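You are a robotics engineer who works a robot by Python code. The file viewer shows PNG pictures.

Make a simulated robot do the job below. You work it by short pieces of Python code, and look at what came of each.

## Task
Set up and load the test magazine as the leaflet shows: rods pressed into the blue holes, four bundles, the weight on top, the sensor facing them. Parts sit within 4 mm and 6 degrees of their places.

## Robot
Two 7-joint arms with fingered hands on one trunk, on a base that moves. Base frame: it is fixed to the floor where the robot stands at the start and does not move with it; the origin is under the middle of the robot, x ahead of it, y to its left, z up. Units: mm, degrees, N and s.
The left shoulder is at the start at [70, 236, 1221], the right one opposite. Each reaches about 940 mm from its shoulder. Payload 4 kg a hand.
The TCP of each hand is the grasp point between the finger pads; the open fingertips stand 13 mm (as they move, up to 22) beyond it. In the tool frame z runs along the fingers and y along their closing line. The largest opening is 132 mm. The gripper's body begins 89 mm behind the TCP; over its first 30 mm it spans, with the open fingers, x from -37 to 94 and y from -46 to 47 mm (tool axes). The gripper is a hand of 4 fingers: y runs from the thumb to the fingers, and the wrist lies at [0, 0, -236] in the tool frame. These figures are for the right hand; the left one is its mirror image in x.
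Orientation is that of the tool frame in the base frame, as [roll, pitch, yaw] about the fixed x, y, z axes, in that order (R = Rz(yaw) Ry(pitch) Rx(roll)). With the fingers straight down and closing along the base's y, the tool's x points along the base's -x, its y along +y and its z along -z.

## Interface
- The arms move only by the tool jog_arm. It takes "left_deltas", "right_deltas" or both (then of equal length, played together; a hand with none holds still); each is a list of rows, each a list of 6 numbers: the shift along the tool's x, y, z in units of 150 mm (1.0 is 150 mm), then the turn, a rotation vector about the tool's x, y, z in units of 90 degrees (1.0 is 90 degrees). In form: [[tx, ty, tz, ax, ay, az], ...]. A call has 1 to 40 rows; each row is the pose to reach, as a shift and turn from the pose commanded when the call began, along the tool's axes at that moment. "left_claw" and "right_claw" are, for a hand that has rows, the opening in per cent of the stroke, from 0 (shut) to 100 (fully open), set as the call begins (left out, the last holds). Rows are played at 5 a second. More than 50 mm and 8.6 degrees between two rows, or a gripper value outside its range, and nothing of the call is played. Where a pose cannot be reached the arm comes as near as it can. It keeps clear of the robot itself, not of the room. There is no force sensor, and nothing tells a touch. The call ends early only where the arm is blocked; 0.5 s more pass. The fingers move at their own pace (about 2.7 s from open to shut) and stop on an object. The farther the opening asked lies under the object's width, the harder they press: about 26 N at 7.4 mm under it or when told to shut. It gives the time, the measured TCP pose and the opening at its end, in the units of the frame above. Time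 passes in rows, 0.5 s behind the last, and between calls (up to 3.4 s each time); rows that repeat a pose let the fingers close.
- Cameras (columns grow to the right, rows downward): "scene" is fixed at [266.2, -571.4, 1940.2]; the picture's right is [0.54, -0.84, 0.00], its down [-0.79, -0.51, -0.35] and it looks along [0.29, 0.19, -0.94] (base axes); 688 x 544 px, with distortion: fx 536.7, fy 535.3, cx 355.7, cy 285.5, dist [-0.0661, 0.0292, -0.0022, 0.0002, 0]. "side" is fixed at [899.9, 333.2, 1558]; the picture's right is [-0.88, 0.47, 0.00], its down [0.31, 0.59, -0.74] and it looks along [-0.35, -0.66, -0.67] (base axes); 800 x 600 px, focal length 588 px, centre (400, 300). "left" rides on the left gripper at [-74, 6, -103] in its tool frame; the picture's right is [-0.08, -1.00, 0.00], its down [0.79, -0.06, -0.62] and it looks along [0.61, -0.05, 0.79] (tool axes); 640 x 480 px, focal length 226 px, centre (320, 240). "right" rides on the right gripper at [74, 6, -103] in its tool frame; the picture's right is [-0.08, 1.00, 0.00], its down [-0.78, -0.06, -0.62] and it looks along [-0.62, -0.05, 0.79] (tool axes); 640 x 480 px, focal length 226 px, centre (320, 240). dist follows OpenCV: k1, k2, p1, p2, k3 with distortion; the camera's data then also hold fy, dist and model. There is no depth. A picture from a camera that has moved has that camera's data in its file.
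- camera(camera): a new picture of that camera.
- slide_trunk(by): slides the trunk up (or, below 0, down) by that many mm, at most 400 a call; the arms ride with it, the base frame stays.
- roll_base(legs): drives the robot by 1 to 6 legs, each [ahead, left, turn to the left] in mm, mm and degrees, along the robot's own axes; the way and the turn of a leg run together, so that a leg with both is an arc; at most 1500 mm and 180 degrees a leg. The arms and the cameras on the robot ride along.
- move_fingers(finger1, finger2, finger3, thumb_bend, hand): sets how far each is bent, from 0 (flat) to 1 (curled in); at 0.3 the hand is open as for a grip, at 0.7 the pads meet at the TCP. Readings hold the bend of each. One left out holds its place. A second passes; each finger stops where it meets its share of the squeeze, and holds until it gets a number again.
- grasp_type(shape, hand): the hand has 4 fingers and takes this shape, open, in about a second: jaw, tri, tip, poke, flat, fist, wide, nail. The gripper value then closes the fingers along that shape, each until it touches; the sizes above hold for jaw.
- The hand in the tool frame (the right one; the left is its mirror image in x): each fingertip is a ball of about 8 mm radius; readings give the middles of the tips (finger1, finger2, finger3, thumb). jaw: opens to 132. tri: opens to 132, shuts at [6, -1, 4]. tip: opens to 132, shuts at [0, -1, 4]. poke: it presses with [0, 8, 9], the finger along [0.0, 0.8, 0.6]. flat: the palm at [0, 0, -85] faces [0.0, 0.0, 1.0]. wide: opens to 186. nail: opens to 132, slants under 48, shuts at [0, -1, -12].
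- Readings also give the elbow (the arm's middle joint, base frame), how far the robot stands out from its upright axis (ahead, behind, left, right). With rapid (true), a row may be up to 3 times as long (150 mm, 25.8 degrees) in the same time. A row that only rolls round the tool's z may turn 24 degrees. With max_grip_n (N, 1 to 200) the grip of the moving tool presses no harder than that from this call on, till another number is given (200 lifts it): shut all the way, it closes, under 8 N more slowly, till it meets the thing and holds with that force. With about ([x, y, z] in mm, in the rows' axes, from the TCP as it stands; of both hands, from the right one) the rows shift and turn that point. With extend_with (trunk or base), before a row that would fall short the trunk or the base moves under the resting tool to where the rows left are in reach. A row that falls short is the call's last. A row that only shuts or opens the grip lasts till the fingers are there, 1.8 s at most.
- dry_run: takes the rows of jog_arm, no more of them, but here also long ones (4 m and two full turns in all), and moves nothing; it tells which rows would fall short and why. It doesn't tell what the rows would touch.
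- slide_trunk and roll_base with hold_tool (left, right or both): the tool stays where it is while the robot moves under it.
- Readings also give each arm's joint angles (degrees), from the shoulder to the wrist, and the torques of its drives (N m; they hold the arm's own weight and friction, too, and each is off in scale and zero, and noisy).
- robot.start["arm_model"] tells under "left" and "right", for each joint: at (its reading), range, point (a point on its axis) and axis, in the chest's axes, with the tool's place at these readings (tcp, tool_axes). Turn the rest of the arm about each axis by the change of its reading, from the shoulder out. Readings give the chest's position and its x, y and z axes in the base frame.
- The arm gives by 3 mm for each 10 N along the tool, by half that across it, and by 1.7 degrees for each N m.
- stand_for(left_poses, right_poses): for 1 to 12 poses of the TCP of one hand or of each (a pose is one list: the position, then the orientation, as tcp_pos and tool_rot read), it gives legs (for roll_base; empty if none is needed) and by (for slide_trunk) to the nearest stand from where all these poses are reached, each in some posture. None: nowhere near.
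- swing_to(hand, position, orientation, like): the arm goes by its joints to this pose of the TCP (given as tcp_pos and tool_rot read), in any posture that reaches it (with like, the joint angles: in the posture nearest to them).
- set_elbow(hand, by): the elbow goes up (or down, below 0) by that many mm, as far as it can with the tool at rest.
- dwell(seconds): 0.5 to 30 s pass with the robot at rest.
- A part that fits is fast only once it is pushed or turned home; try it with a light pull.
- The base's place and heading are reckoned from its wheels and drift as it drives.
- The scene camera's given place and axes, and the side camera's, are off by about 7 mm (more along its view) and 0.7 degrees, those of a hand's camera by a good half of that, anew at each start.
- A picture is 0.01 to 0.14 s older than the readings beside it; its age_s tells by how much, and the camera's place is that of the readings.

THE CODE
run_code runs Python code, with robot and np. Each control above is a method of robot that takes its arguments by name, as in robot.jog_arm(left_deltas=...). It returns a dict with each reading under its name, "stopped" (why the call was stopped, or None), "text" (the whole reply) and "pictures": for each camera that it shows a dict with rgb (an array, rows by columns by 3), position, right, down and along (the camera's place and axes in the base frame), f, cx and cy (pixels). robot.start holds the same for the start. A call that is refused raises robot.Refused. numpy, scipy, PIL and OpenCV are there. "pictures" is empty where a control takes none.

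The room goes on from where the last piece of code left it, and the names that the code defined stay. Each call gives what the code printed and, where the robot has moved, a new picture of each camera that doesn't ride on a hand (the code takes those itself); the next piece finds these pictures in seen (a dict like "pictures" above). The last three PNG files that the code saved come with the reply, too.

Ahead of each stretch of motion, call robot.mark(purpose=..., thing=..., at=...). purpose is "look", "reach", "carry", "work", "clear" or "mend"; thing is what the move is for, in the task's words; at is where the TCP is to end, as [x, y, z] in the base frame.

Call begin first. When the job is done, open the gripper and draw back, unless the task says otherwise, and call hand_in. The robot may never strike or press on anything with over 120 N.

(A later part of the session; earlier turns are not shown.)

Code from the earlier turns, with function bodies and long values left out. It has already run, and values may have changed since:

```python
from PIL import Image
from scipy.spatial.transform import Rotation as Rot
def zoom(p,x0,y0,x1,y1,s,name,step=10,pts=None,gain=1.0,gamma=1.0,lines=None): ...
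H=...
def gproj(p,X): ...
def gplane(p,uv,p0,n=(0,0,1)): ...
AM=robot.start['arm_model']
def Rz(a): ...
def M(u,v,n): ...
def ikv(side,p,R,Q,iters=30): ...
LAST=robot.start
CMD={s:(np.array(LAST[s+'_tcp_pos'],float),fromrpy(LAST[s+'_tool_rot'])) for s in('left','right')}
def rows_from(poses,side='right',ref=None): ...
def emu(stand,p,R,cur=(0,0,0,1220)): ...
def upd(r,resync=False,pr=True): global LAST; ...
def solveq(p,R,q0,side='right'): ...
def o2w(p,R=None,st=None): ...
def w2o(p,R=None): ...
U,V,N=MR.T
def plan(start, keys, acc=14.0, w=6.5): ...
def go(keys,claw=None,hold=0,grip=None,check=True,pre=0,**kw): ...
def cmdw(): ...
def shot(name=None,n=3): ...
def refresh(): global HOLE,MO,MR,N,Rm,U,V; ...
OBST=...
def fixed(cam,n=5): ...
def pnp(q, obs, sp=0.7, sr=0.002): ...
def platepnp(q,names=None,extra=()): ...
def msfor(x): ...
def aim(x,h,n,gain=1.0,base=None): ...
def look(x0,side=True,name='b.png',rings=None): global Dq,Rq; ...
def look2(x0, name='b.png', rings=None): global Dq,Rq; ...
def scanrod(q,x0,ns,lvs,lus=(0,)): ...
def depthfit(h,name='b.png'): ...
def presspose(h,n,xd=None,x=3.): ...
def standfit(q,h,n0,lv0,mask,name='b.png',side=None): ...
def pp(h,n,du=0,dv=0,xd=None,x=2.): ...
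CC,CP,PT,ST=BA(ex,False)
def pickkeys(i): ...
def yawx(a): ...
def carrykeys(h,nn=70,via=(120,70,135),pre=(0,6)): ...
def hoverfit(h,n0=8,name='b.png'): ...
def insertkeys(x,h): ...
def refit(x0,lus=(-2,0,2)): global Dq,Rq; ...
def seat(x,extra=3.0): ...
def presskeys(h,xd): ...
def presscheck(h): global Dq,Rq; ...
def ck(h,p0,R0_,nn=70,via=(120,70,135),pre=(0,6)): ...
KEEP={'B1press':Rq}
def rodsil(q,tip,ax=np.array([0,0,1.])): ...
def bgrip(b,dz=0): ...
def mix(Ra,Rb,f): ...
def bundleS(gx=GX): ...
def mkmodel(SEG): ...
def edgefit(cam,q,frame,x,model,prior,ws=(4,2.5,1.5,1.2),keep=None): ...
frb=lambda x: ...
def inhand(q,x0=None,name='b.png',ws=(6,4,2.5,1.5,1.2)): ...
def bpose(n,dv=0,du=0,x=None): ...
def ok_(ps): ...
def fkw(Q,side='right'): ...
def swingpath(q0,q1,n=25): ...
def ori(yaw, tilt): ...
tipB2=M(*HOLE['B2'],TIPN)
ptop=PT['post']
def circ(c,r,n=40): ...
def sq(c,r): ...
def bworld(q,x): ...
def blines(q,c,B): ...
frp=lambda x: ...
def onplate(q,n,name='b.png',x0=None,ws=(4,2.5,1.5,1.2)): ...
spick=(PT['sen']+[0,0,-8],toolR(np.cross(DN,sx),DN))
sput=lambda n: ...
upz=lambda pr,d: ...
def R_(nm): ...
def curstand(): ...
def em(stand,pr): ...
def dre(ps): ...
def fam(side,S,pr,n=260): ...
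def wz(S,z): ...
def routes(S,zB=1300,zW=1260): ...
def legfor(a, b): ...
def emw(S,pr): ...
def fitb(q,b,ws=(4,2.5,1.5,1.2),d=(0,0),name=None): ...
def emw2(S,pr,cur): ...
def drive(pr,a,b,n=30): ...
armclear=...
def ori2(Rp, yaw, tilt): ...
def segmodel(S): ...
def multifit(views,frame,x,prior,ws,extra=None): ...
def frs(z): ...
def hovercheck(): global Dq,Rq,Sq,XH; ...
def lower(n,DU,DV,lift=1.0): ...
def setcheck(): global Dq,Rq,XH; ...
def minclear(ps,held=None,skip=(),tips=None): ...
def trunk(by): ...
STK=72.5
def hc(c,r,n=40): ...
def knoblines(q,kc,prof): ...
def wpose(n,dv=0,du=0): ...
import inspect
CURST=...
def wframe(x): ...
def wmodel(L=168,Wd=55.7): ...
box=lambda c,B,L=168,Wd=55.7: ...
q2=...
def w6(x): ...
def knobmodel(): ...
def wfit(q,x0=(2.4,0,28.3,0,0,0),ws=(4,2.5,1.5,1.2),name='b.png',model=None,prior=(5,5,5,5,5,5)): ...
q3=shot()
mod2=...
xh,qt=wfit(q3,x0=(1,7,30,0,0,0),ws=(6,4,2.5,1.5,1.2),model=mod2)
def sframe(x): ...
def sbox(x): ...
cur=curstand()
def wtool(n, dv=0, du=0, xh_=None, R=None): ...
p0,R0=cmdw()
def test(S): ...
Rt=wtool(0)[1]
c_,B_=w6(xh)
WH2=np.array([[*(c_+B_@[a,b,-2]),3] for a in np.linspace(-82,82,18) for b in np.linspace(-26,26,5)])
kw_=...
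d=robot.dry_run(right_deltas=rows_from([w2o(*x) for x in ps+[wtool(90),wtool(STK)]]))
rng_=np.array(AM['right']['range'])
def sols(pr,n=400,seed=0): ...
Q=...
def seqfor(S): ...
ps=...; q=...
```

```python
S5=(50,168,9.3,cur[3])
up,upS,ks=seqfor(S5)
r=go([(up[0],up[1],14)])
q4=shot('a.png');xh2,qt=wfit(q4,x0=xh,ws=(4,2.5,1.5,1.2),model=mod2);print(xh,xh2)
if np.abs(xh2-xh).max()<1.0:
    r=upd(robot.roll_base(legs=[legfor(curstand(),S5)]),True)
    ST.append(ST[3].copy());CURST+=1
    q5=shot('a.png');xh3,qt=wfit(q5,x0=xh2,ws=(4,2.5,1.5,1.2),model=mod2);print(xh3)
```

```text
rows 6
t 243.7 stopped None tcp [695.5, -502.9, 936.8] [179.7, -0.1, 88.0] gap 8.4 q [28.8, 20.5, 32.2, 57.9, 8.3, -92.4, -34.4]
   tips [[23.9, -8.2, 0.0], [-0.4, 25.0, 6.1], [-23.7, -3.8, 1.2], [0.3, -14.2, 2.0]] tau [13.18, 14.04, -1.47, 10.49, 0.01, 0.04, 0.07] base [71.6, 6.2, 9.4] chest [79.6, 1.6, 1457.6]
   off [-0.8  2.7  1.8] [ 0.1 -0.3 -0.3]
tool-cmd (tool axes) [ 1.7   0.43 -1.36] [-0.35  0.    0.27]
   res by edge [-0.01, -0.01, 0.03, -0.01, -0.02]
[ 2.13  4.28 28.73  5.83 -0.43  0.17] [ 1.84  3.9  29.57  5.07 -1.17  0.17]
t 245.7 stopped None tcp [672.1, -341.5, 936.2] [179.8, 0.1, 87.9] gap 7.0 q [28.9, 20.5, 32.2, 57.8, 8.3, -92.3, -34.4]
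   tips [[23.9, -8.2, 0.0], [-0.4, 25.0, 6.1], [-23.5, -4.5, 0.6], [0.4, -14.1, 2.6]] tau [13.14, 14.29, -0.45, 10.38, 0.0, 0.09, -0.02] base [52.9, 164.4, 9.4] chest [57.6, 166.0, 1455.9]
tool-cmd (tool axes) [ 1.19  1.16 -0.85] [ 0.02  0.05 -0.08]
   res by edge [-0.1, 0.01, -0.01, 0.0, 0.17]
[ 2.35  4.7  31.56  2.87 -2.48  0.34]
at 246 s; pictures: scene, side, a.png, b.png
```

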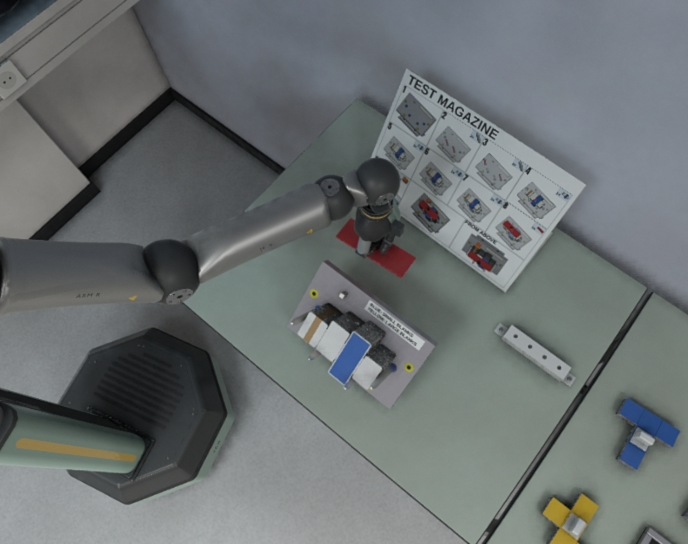

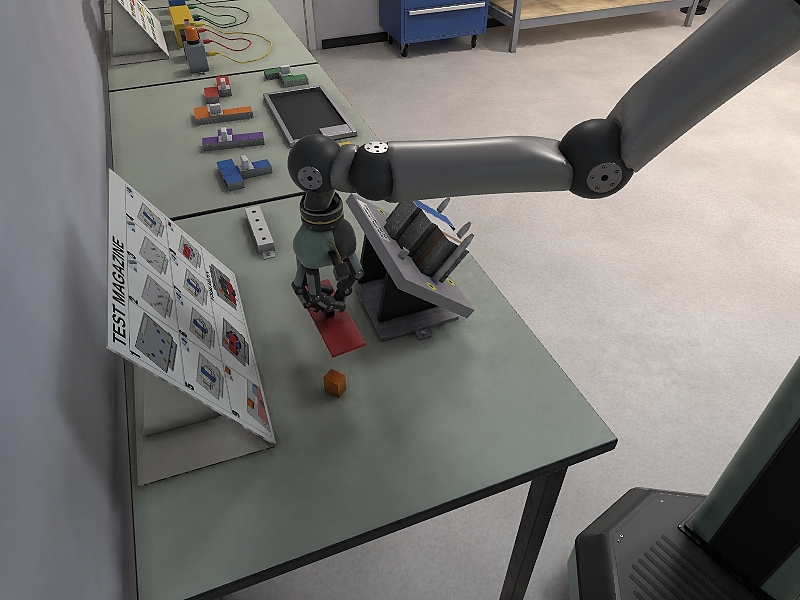

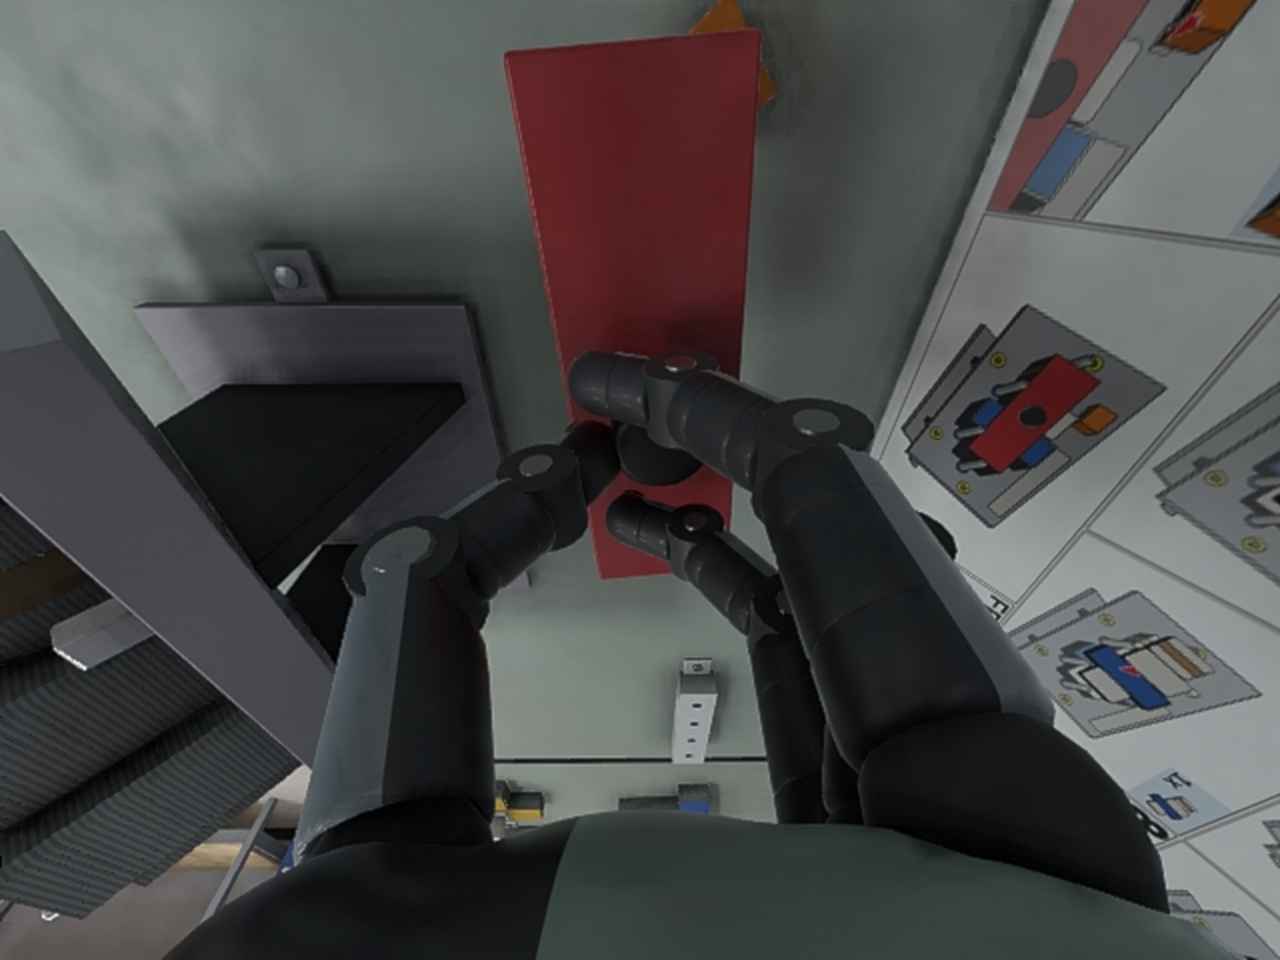

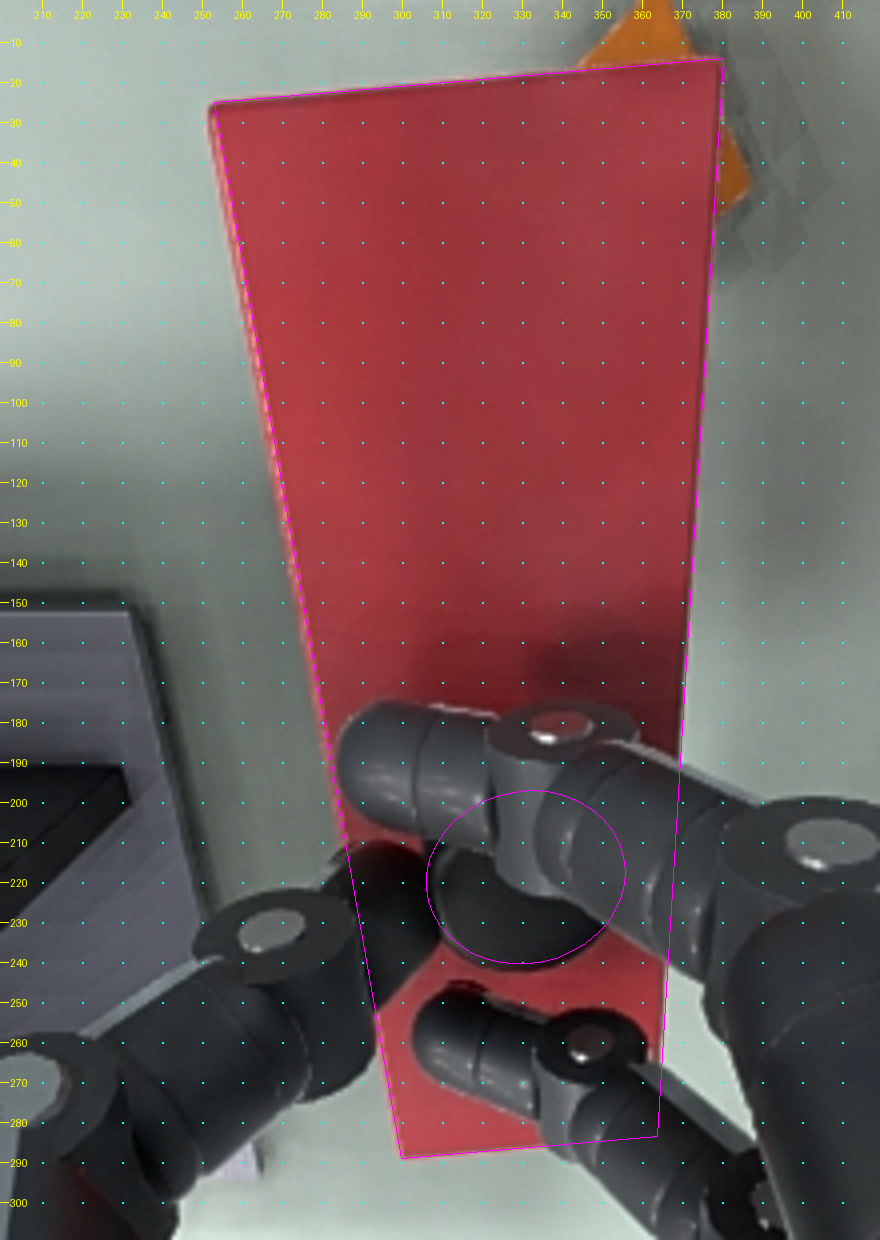

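```python
q6=shot()
def redq(q):
    f=q['f32'];rd=np.clip((f[...,0]-f[...,1])/(f[...,0]+f[...,1]+10),-0.1,0.35)*400+60
    g=dict(q);g['f32']=np.dstack([rd,rd,rd]).astype(np.float32);return g
for q in (q3,q4,q5,q6):
    x,_=wfit(redq(q),x0=xh2,ws=(4,2.5,1.5),model=mod2,name=None);print(x)
ims=[zoom(q,280,200,360,270,8,None,gain=3,gamma=.8) for q in (q2,q3,q4,q6)]
im=Image.new('RGB',(1280,1120))
for i,a in enumerate(ims): im.paste(a,((i%2)*640,(i//2)*560))
im.save('a.png')
ims=[zoom(q,240,5,400,45,8,None,gain=1.5) for q in (q2,q3,q4,q6)]
im=Image.new('RGB',(1280,1280))
for i,a in enumerate(ims): im.paste(a,(0,i*320))
im.save('b.png')
```

```text
tool-cmd (tool axes) [ 1.19  1.16 -0.85] [ 0.02  0.05 -0.08]
   res by edge [0.04, -0.15, 0.02, -0.03, -0.11]
[ 1.87  4.06 29.16  5.52 -0.49  0.2 ]
   res by edge [-0.0, 0.0, -0.01, -0.0, -0.08]
[ 1.82  3.93 29.75  5.56 -1.03  0.16]
   res by edge [0.09, 0.0, 0.01, 0.01, -0.12]
[ 1.85  4.2  30.02  2.9  -1.05  0.21]
   res by edge [0.07, -0.01, 0.01, -0.01, -0.12]
[ 1.85  4.18 30.03  2.8  -1.06  0.21]
at 246 s; pictures: a.png, b.png
```

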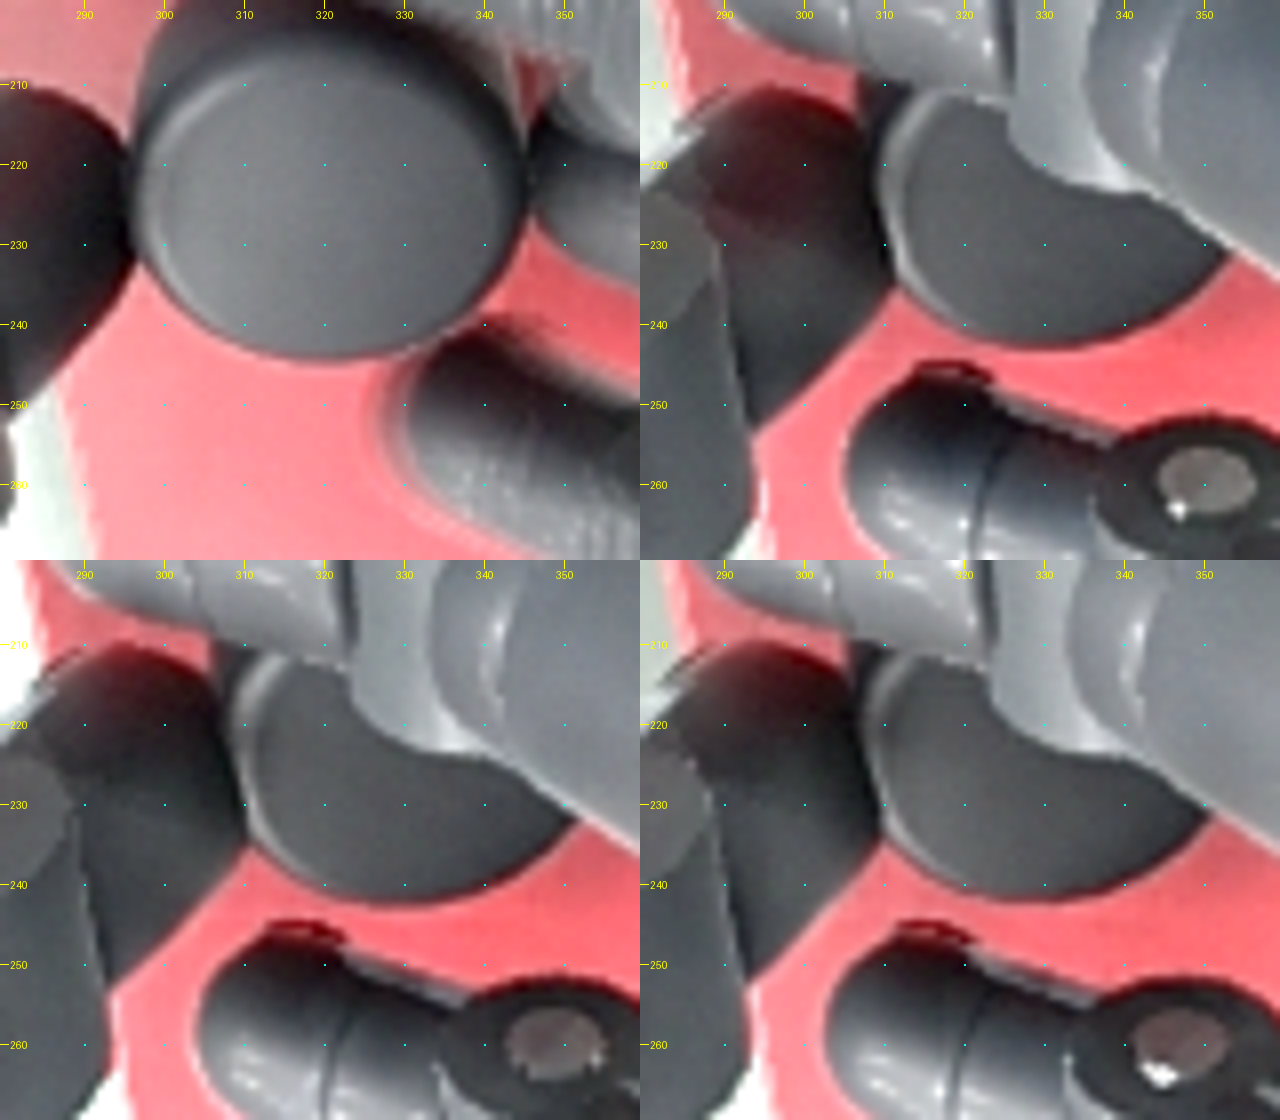

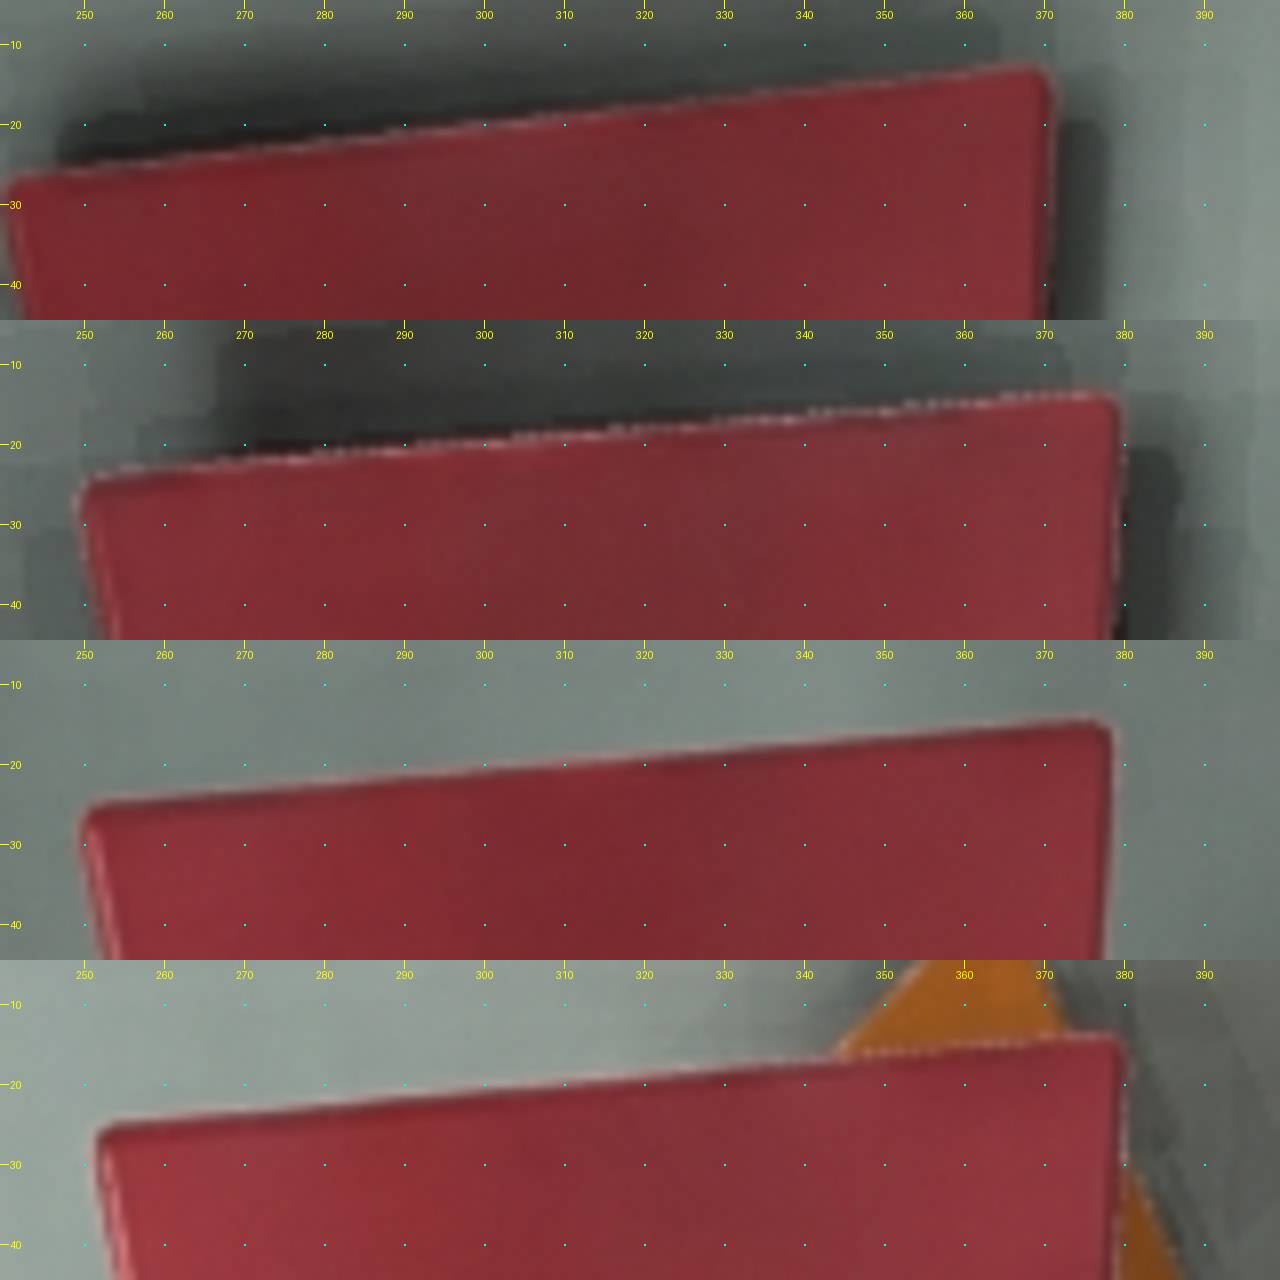

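```python
xh=np.array([1.85,4.2,30.03,2.85,-1.05,0.21]);KEEP['wheld']=q6
qs=fixed('side',6);qc=fixed('scene',6)
pt,Rt_=q6['tool'];c_,B_=w6(xh);cw=pt+Rt_@c_;Bw=Rt_@B_;print(cw)
def wfr(z): return cw+np.array(z[:3]),Rz(z[3])@Bw
zoom(qs,290,260,380,370,9,'a.png',gain=1.8,lines=[gproj(qs,box(cw,Bw))])
zoom(qc,325,205,425,290,10,'b.png',gain=1.8,lines=[gproj(qc,box(cw,Bw))])
l,w_=84,27.85
ms=segmodel([((-82,-w_,0),(-30,-w_,0)),((-82,w_,0),(-30,w_,0)),((-l,-w_+2,-2),(-l,w_-2,-2))])
mc=segmodel([((-82,-w_,-2),(-45,-w_,-2)),((-82,w_,0),(-62,w_,0)),((-l,-w_+2,0),(-l,w_-2,0)),((20,-w_,-2),(82,-w_,-2)),((55,w_,0),(82,w_,0)),((l,-w_+2,0),(l,w_-2,0))])
print(multifit([(redq(qs),ms),(redq(qc),mc)],wfr,[0,0,0,0],np.array([5,5,1,.5]),(3,2,1.5)))
```

```text
[ 677.38 -334.97  907.03]
   res by edge [0.43, 0.02, 0.01]
   res by edge [-0.19, 0.11, 0.19, 0.11, -0.19, -0.11]
[ 0.84  1.23 -1.01 -0.18]
at 246 s; pictures: a.png, b.png
```

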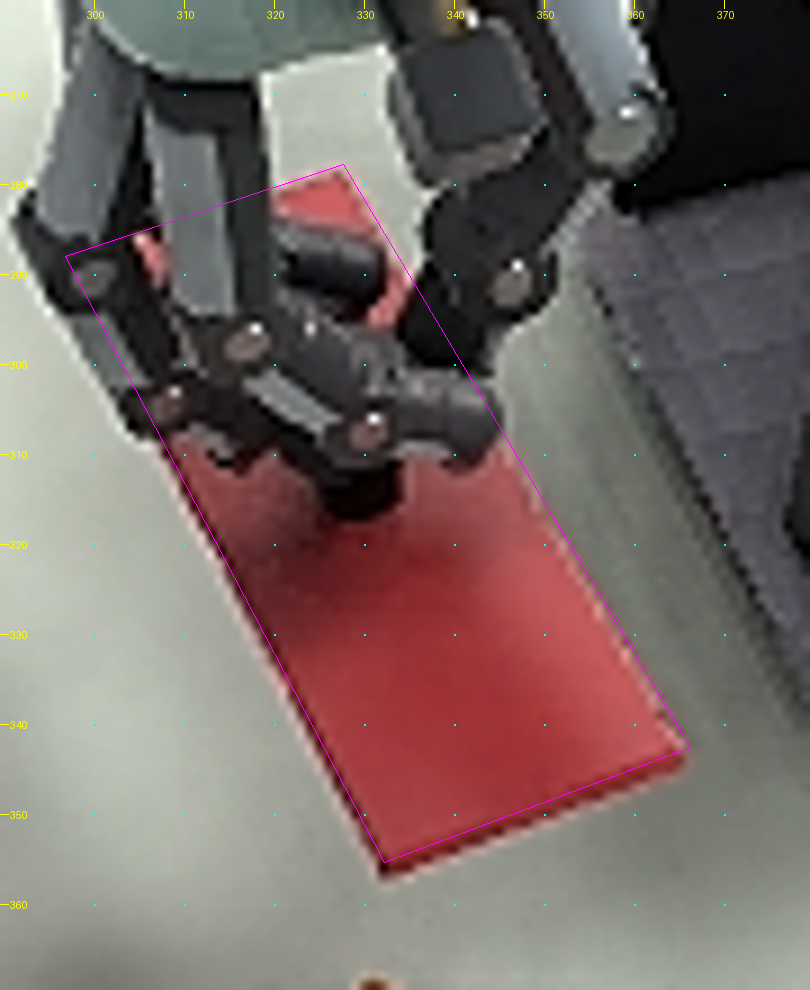

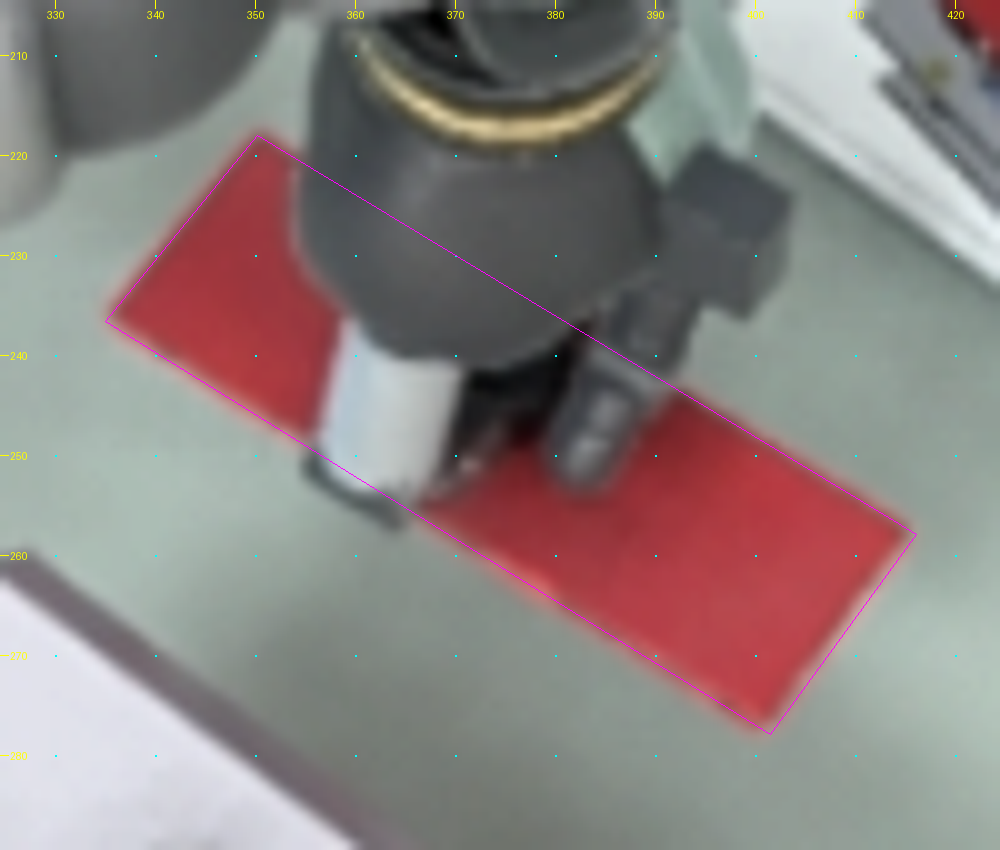

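```python
CMD['right']=w2o(*q6['tool']);ST[CURST][:2]+=[0.6,1.0]
c_,B_=w6(xh)
WH2=np.array([[*(c_+B_@[a,b,-2]),3] for a in np.linspace(-82,82,18) for b in np.linspace(-26,26,5)])
p0,R0=cmdw();Rt=wtool(0)[1]
ks=[(p0+[-8,-8,92],mix(R0,Rt,.12),24,45),((p0+wtool(109)[0])/2+[-22,-22,132],mix(R0,Rt,.58),30,70),wtool(129,2)+(24,15),wtool(111,1.5)+(10,)]
ps=plan(cmdw(),ks);print(minclear(ps,WH2),minclear(ps[:-4],WH2),ok_(ps+[wtool(90),wtool(STK)]))
if ok_(ps+[wtool(90),wtool(STK)])=='OK':
    r=go(ks)
    q7=shot('a.png');x7,qt=wfit(redq(q7),x0=xh,ws=(6,4,2.5,1.5),model=mod2);print(x7)
```

```text
[('held:rB3', 7.0), ('held:rB1', 7.4), ('held:rB2', 7.5)] [('held:rB1', 24.7), ('held:rB4', 30.4), ('hand:plate', 41.7)] OK
rows 18
t 249.9 stopped None tcp [388.6, -405.5, 1026.0] [137.1, -0.7, 84.3] gap 5.9 q [39.6, 2.7, 112.0, 116.0, 13.7, -111.1, -112.9]
   tips [[23.0, -9.8, -0.3], [-0.6, 22.4, 5.7], [-23.2, -5.7, 1.1], [-0.3, -15.3, 2.7]] tau [6.17, 9.61, -9.43, 8.35, -0.14, -0.63, 0.05] base [52.9, 164.2, 9.4] chest [56.9, 164.5, 1455.9]
   off [-1.  -2.1 -3. ] [ 0.  -0.1 -0.2]
tool-cmd (tool axes) [-1.73 -0.78  0.3 ] [0.   0.02 0.21]
   res by edge [-0.0, 0.09, 0.01, -0.0, -0.09]
[ 1.54  2.33 31.13  5.59 -2.77 -0.36]
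at 250 s; pictures: scene, side, a.png, b.png
```

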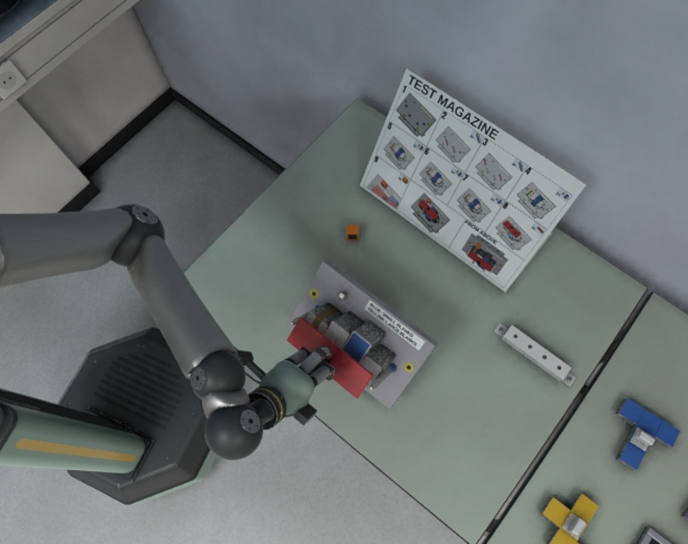

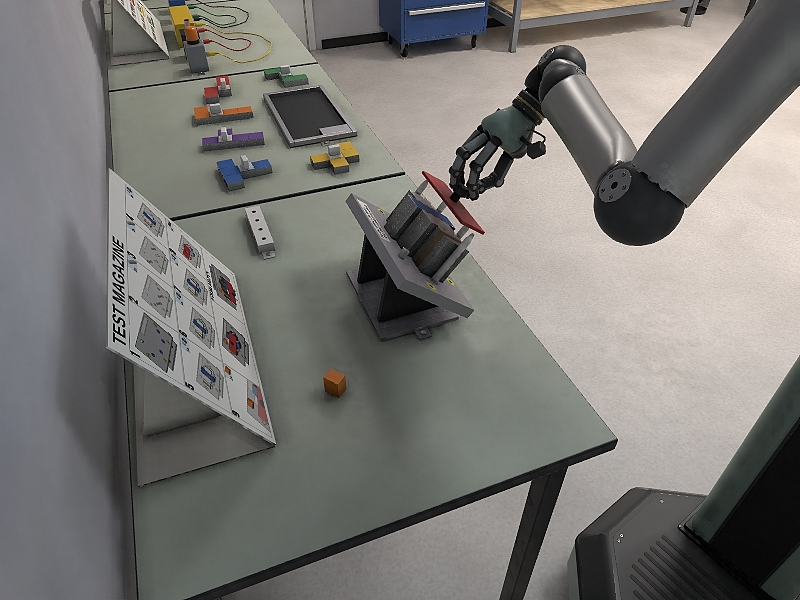

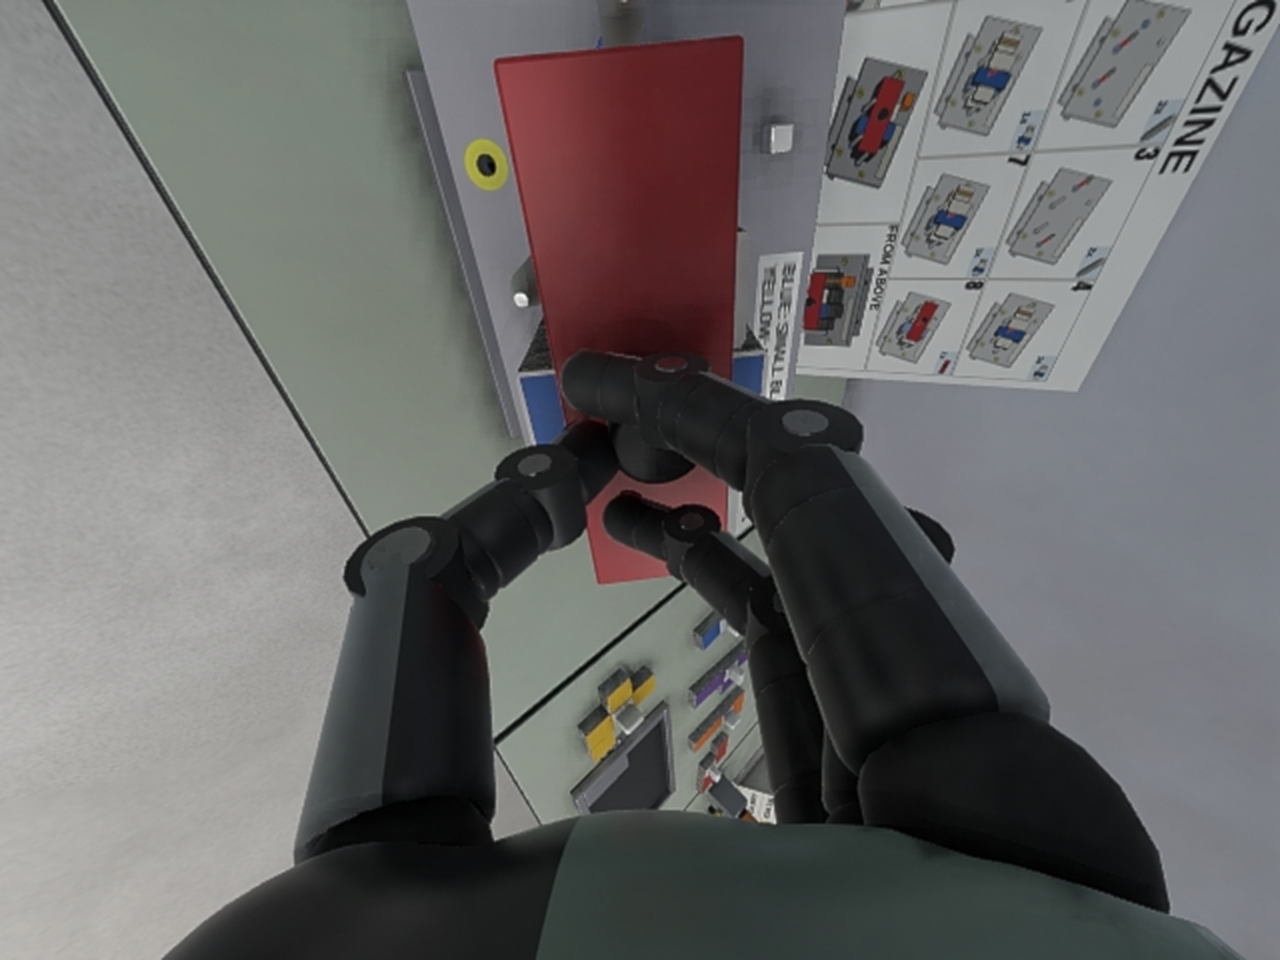

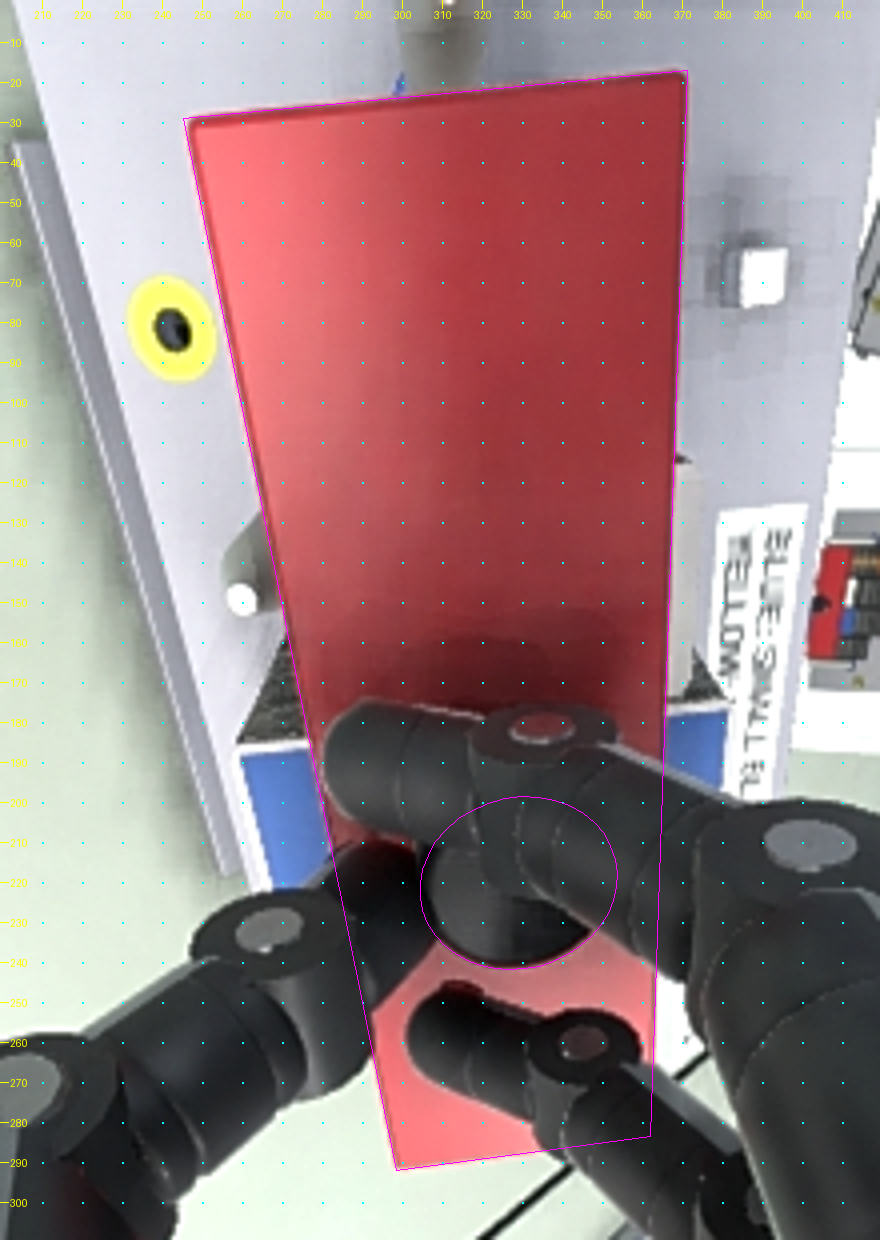

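```python
print(H, HOLE); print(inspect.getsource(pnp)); print(tipB2,ptop)
def plateco(c,B):
    d=c-M(0,0,0);Bp=np.c_[U,V,N];return (Bp.T@d).round(2),np.degrees(Rot.from_matrix(Bp.T@B).as_rotvec()).round(2)
def whiteblob(q,uv,r=7,th=200):
    f=q['f32'].mean(2);x0,y0=int(uv[0]-r),int(uv[1]-r);sub=f[y0:y0+2*r+1,x0:x0+2*r+1];lo=np.percentile(sub,30);hi=sub.max()
    w=np.clip((sub-(lo+hi)/2)/(hi-lo)*4+.5,0,1);yy,xx=np.mgrid[:sub.shape[0],:sub.shape[1]]
    return np.array([(w*xx).sum()/w.sum()+x0,(w*yy).sum()/w.sum()+y0])
tb=M(*HOLE['B2'],103.3);pt_=M(*HOLE['post'],17)
print(gproj(q7,np.array([tb,pt_,M(*HOLE['B1'],103.3)])),whiteblob(q7,(260,149)),whiteblob(q7,(390,69),9))
qq=platepnp(q7,extra=[(tb,whiteblob(q7,(260,149)),0.25),(pt_,whiteblob(q7,(390,69),9),0.3)])
print('cam shift',np.c_[U,V,N].T@(qq['position']-q7['position']))
def tool_from(qq,q):
    Ra=np.array([q['right'],q['down'],q['along']]);Rb=np.array([qq['right'],qq['down'],qq['along']]);D=Rb.T@Ra
    return qq['position']+D@(q['tool'][0]-q['position']),D@q['tool'][1]
pt,Rt_=tool_from(qq,q7);c_,B_=w6(x7);cw=pt+Rt_@c_;Bw=Rt_@B_;print('hand cam+pnp',plateco(cw,Bw))
print('kinematic',plateco(q7['tool'][0]+q7['tool'][1]@c_,q7['tool'][1]@B_))
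qs=fixed('side',6);qc=fixed('scene',6)
zoom(qs,400,155,500,265,9,'a.png',gain=1.8,lines=[gproj(qs,box(cw,Bw)),gproj(qs,box(cw-4*Bw[:,2],Bw))])
zoom(qc,275,305,385,410,9,'b.png',gain=1.8,lines=[gproj(qc,box(cw,Bw))])
zoom(qq,220,0,420,170,6,'c.png',gain=1.3,lines=[gproj(qq,box(cw,Bw))],pts=gproj(qq,np.array([tb,pt_,M(*HOLE['B1'],103.3)])))
```

```text
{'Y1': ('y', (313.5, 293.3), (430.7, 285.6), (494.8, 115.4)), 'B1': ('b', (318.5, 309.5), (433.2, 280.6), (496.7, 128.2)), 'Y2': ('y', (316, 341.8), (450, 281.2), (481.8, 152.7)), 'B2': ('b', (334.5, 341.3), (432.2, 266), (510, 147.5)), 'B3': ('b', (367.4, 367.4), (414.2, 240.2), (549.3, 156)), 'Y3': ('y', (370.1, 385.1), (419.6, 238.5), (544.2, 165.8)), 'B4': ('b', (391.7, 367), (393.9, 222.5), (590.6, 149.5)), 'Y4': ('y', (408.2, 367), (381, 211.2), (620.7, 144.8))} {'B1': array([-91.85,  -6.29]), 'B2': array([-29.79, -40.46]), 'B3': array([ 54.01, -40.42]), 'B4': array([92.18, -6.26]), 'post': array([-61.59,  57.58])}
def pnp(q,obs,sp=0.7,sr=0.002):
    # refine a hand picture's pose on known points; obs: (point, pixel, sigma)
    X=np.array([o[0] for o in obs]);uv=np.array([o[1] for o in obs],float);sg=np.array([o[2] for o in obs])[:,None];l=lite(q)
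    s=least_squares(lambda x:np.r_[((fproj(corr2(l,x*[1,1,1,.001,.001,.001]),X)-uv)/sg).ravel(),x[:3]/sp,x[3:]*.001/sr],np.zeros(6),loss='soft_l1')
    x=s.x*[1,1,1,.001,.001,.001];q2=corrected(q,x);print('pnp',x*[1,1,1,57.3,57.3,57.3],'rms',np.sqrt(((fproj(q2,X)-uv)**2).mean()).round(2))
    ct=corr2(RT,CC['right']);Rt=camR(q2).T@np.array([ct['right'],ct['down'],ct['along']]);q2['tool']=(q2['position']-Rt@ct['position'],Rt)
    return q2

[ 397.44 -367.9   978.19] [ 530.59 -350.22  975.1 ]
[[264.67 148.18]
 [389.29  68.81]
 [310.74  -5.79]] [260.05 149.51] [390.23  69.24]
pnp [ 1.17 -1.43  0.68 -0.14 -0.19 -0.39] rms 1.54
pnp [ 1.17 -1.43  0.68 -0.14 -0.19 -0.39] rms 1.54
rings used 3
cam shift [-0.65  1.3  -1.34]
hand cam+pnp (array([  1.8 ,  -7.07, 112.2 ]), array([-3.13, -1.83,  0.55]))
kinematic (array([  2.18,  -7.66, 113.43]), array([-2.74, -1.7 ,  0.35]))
at 250 s; pictures: a.png, b.png, c.png
```

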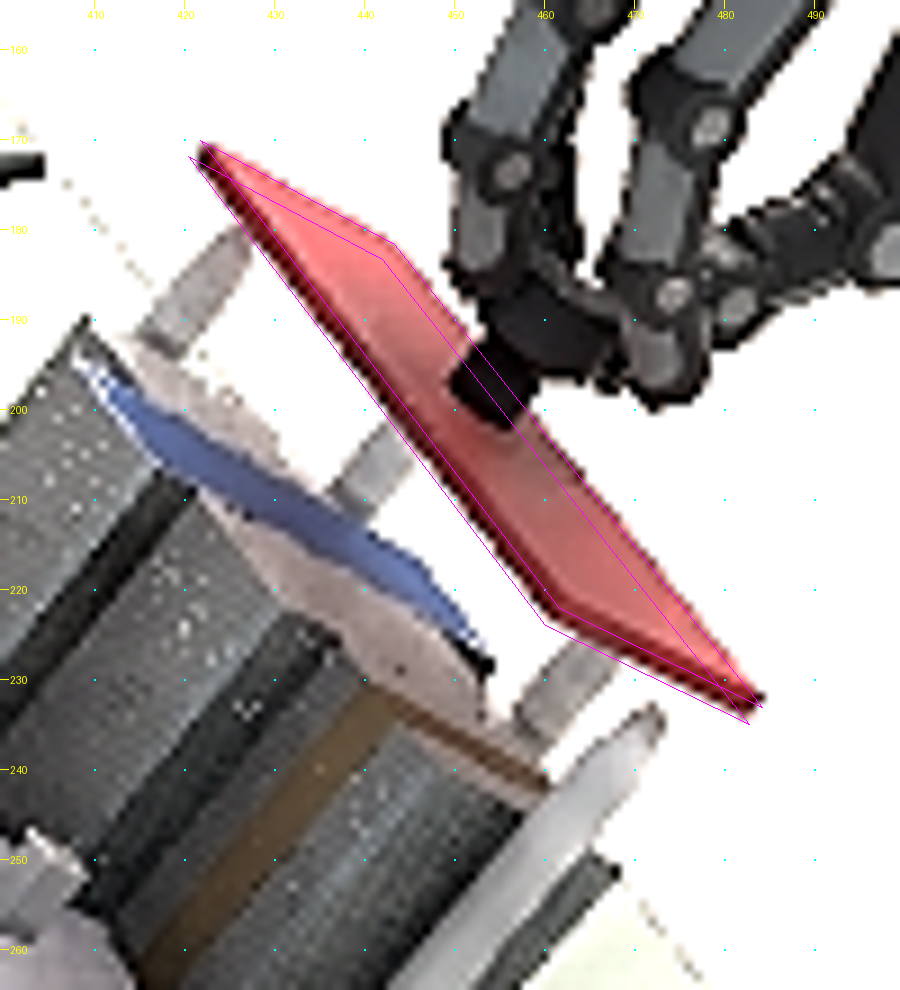

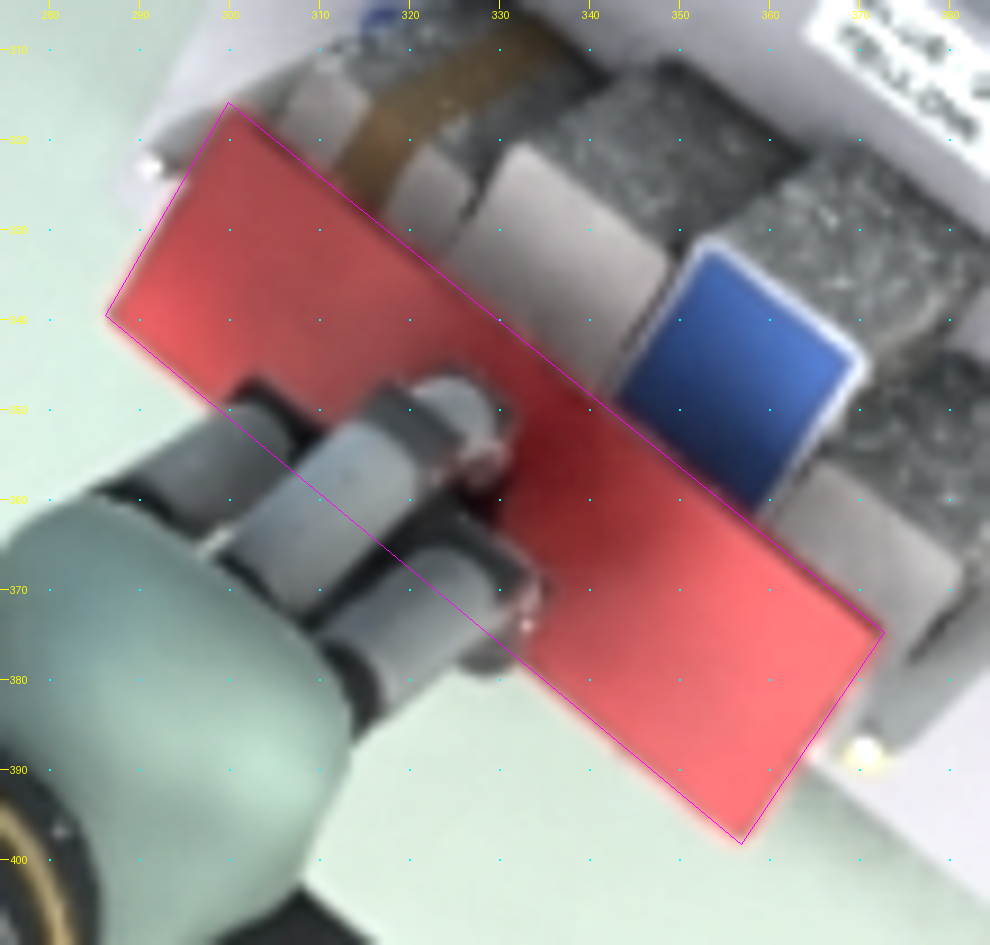

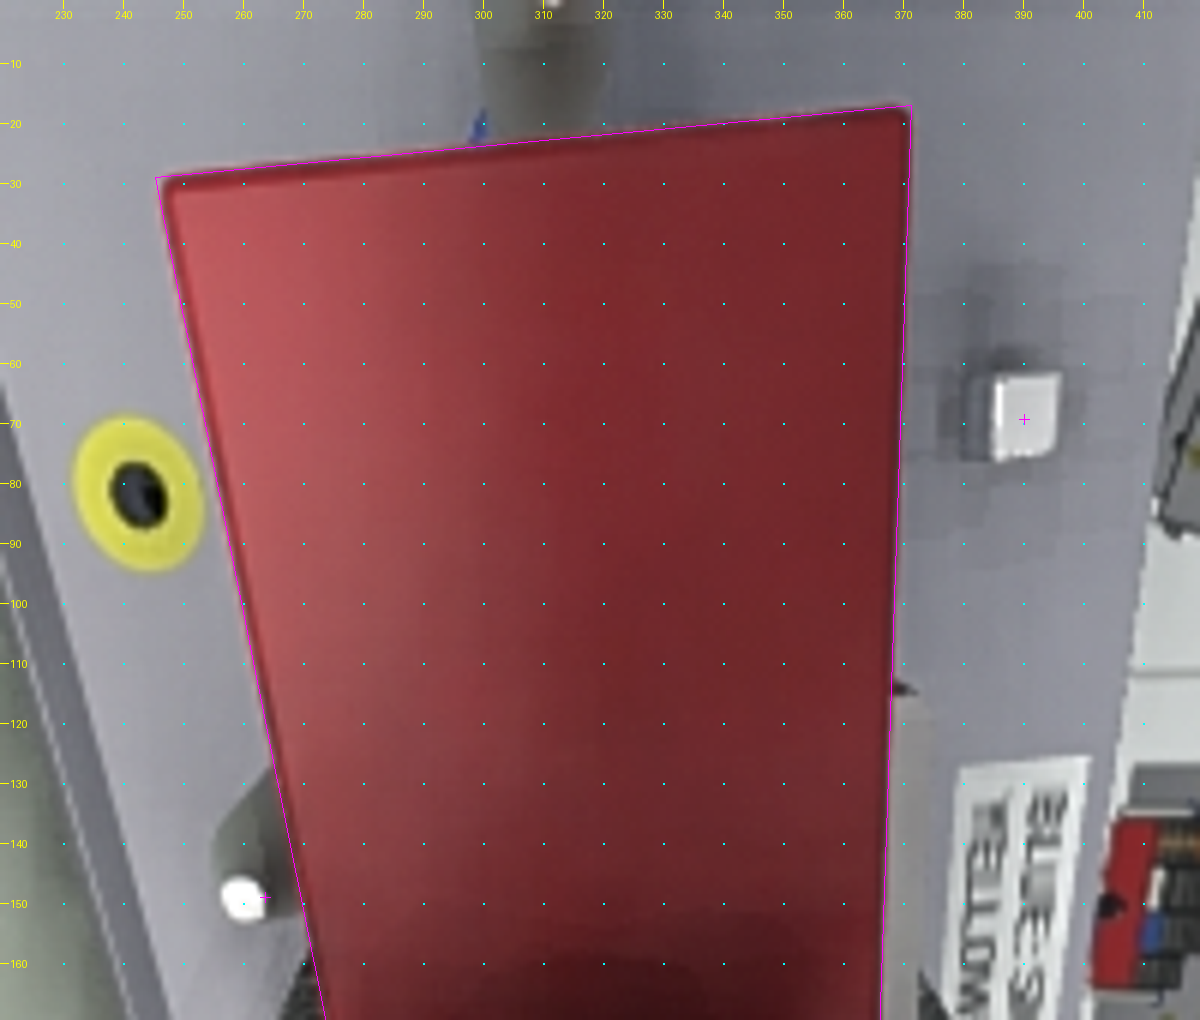

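```python
Bp=np.c_[U,V,N];pc=lambda X:(Bp.T@(np.array(X)-M(0,0,0))).round(2)
print(pc(tipB2),pc(ptop))
qq=platepnp(q7,extra=[(ptop,whiteblob(q7,(390,69),9),0.3)])
pt,Rt_=qq['tool'];cw=pt+Rt_@c_;Bw=Rt_@B_;print('hand cam+pnp',plateco(cw,Bw))
print('B2 tip seen at',pc(gplane(qq,[whiteblob(q7,(260,149))],M(0,0,103.3),N)[0]) if True else '')
def wfr(z): return cw+Bp@np.array(z[:3]),Bp@Rot.from_rotvec(np.radians(z[3:6])).as_matrix()@Bp.T@Bw
ms=segmodel([((-82,-w_,0),(-25,-w_,0)),((45,-w_,0),(82,-w_,0)),((-82,w_,-4),(82,w_,-4)),((-l,-w_+2,-4),(-l,w_-2,-4)),((l,-w_+2,0),(l,w_-2,0))])
mc=segmodel([((-82,-w_,0),(-58,-w_,0)),((25,-w_,0),(82,-w_,0)),((-82,w_,-4),(82,w_,-4)),((-l,-w_+2,0),(-l,w_-2,0)),((l,-w_+2,0),(l,w_-2,0))])
z=multifit([(redq(qs),ms),(redq(qc),mc)],wfr,np.zeros(6),np.array([5,5,5,1,1,1]),(3,2,1.5));print(z,plateco(*wfr(z)))
for k,uv in (('B1',(291,323)),('B4',(370.5,388))):
    b=whiteblob(qc,uv,3);print(k,b,gproj(qc,M(*HOLE[k],103.3)[None]),pc(gplane(qc,[b],M(0,0,103.3),N)[0]))
```

```text
[-29.79 -40.46 103.3 ] [-61.59  57.58  17.12]
pnp [-0.3  -0.44  0.5  -0.    0.04 -0.13] rms 0.11
pnp [-0.3  -0.44  0.51 -0.    0.04 -0.13] rms 0.11
rings used 2
hand cam+pnp (array([  2.1 ,  -7.87, 112.74]), array([-2.78, -1.71,  0.48]))
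B2 tip seen at [-29.43 -43.53 103.3 ]
   res by edge [0.09, 0.05, -0.0, 0.01, 0.0]
   res by edge [-0.54, -0.11, 0.08, 0.3, -0.2]
[ 0.32  0.45  0.26 -0.26  0.06  0.19] (array([  2.42,  -7.42, 113.  ]), array([-3.03, -1.66,  0.68]))
B1 [291.09 323.65] [[291.17 323.02]] [-91.39  -7.45 103.3 ]
B4 [370.58 387.83] [[370.29 386.57]] [ 93.84  -7.89 103.3 ]
at 250 s; pictures: none, as the robot has not moved
```

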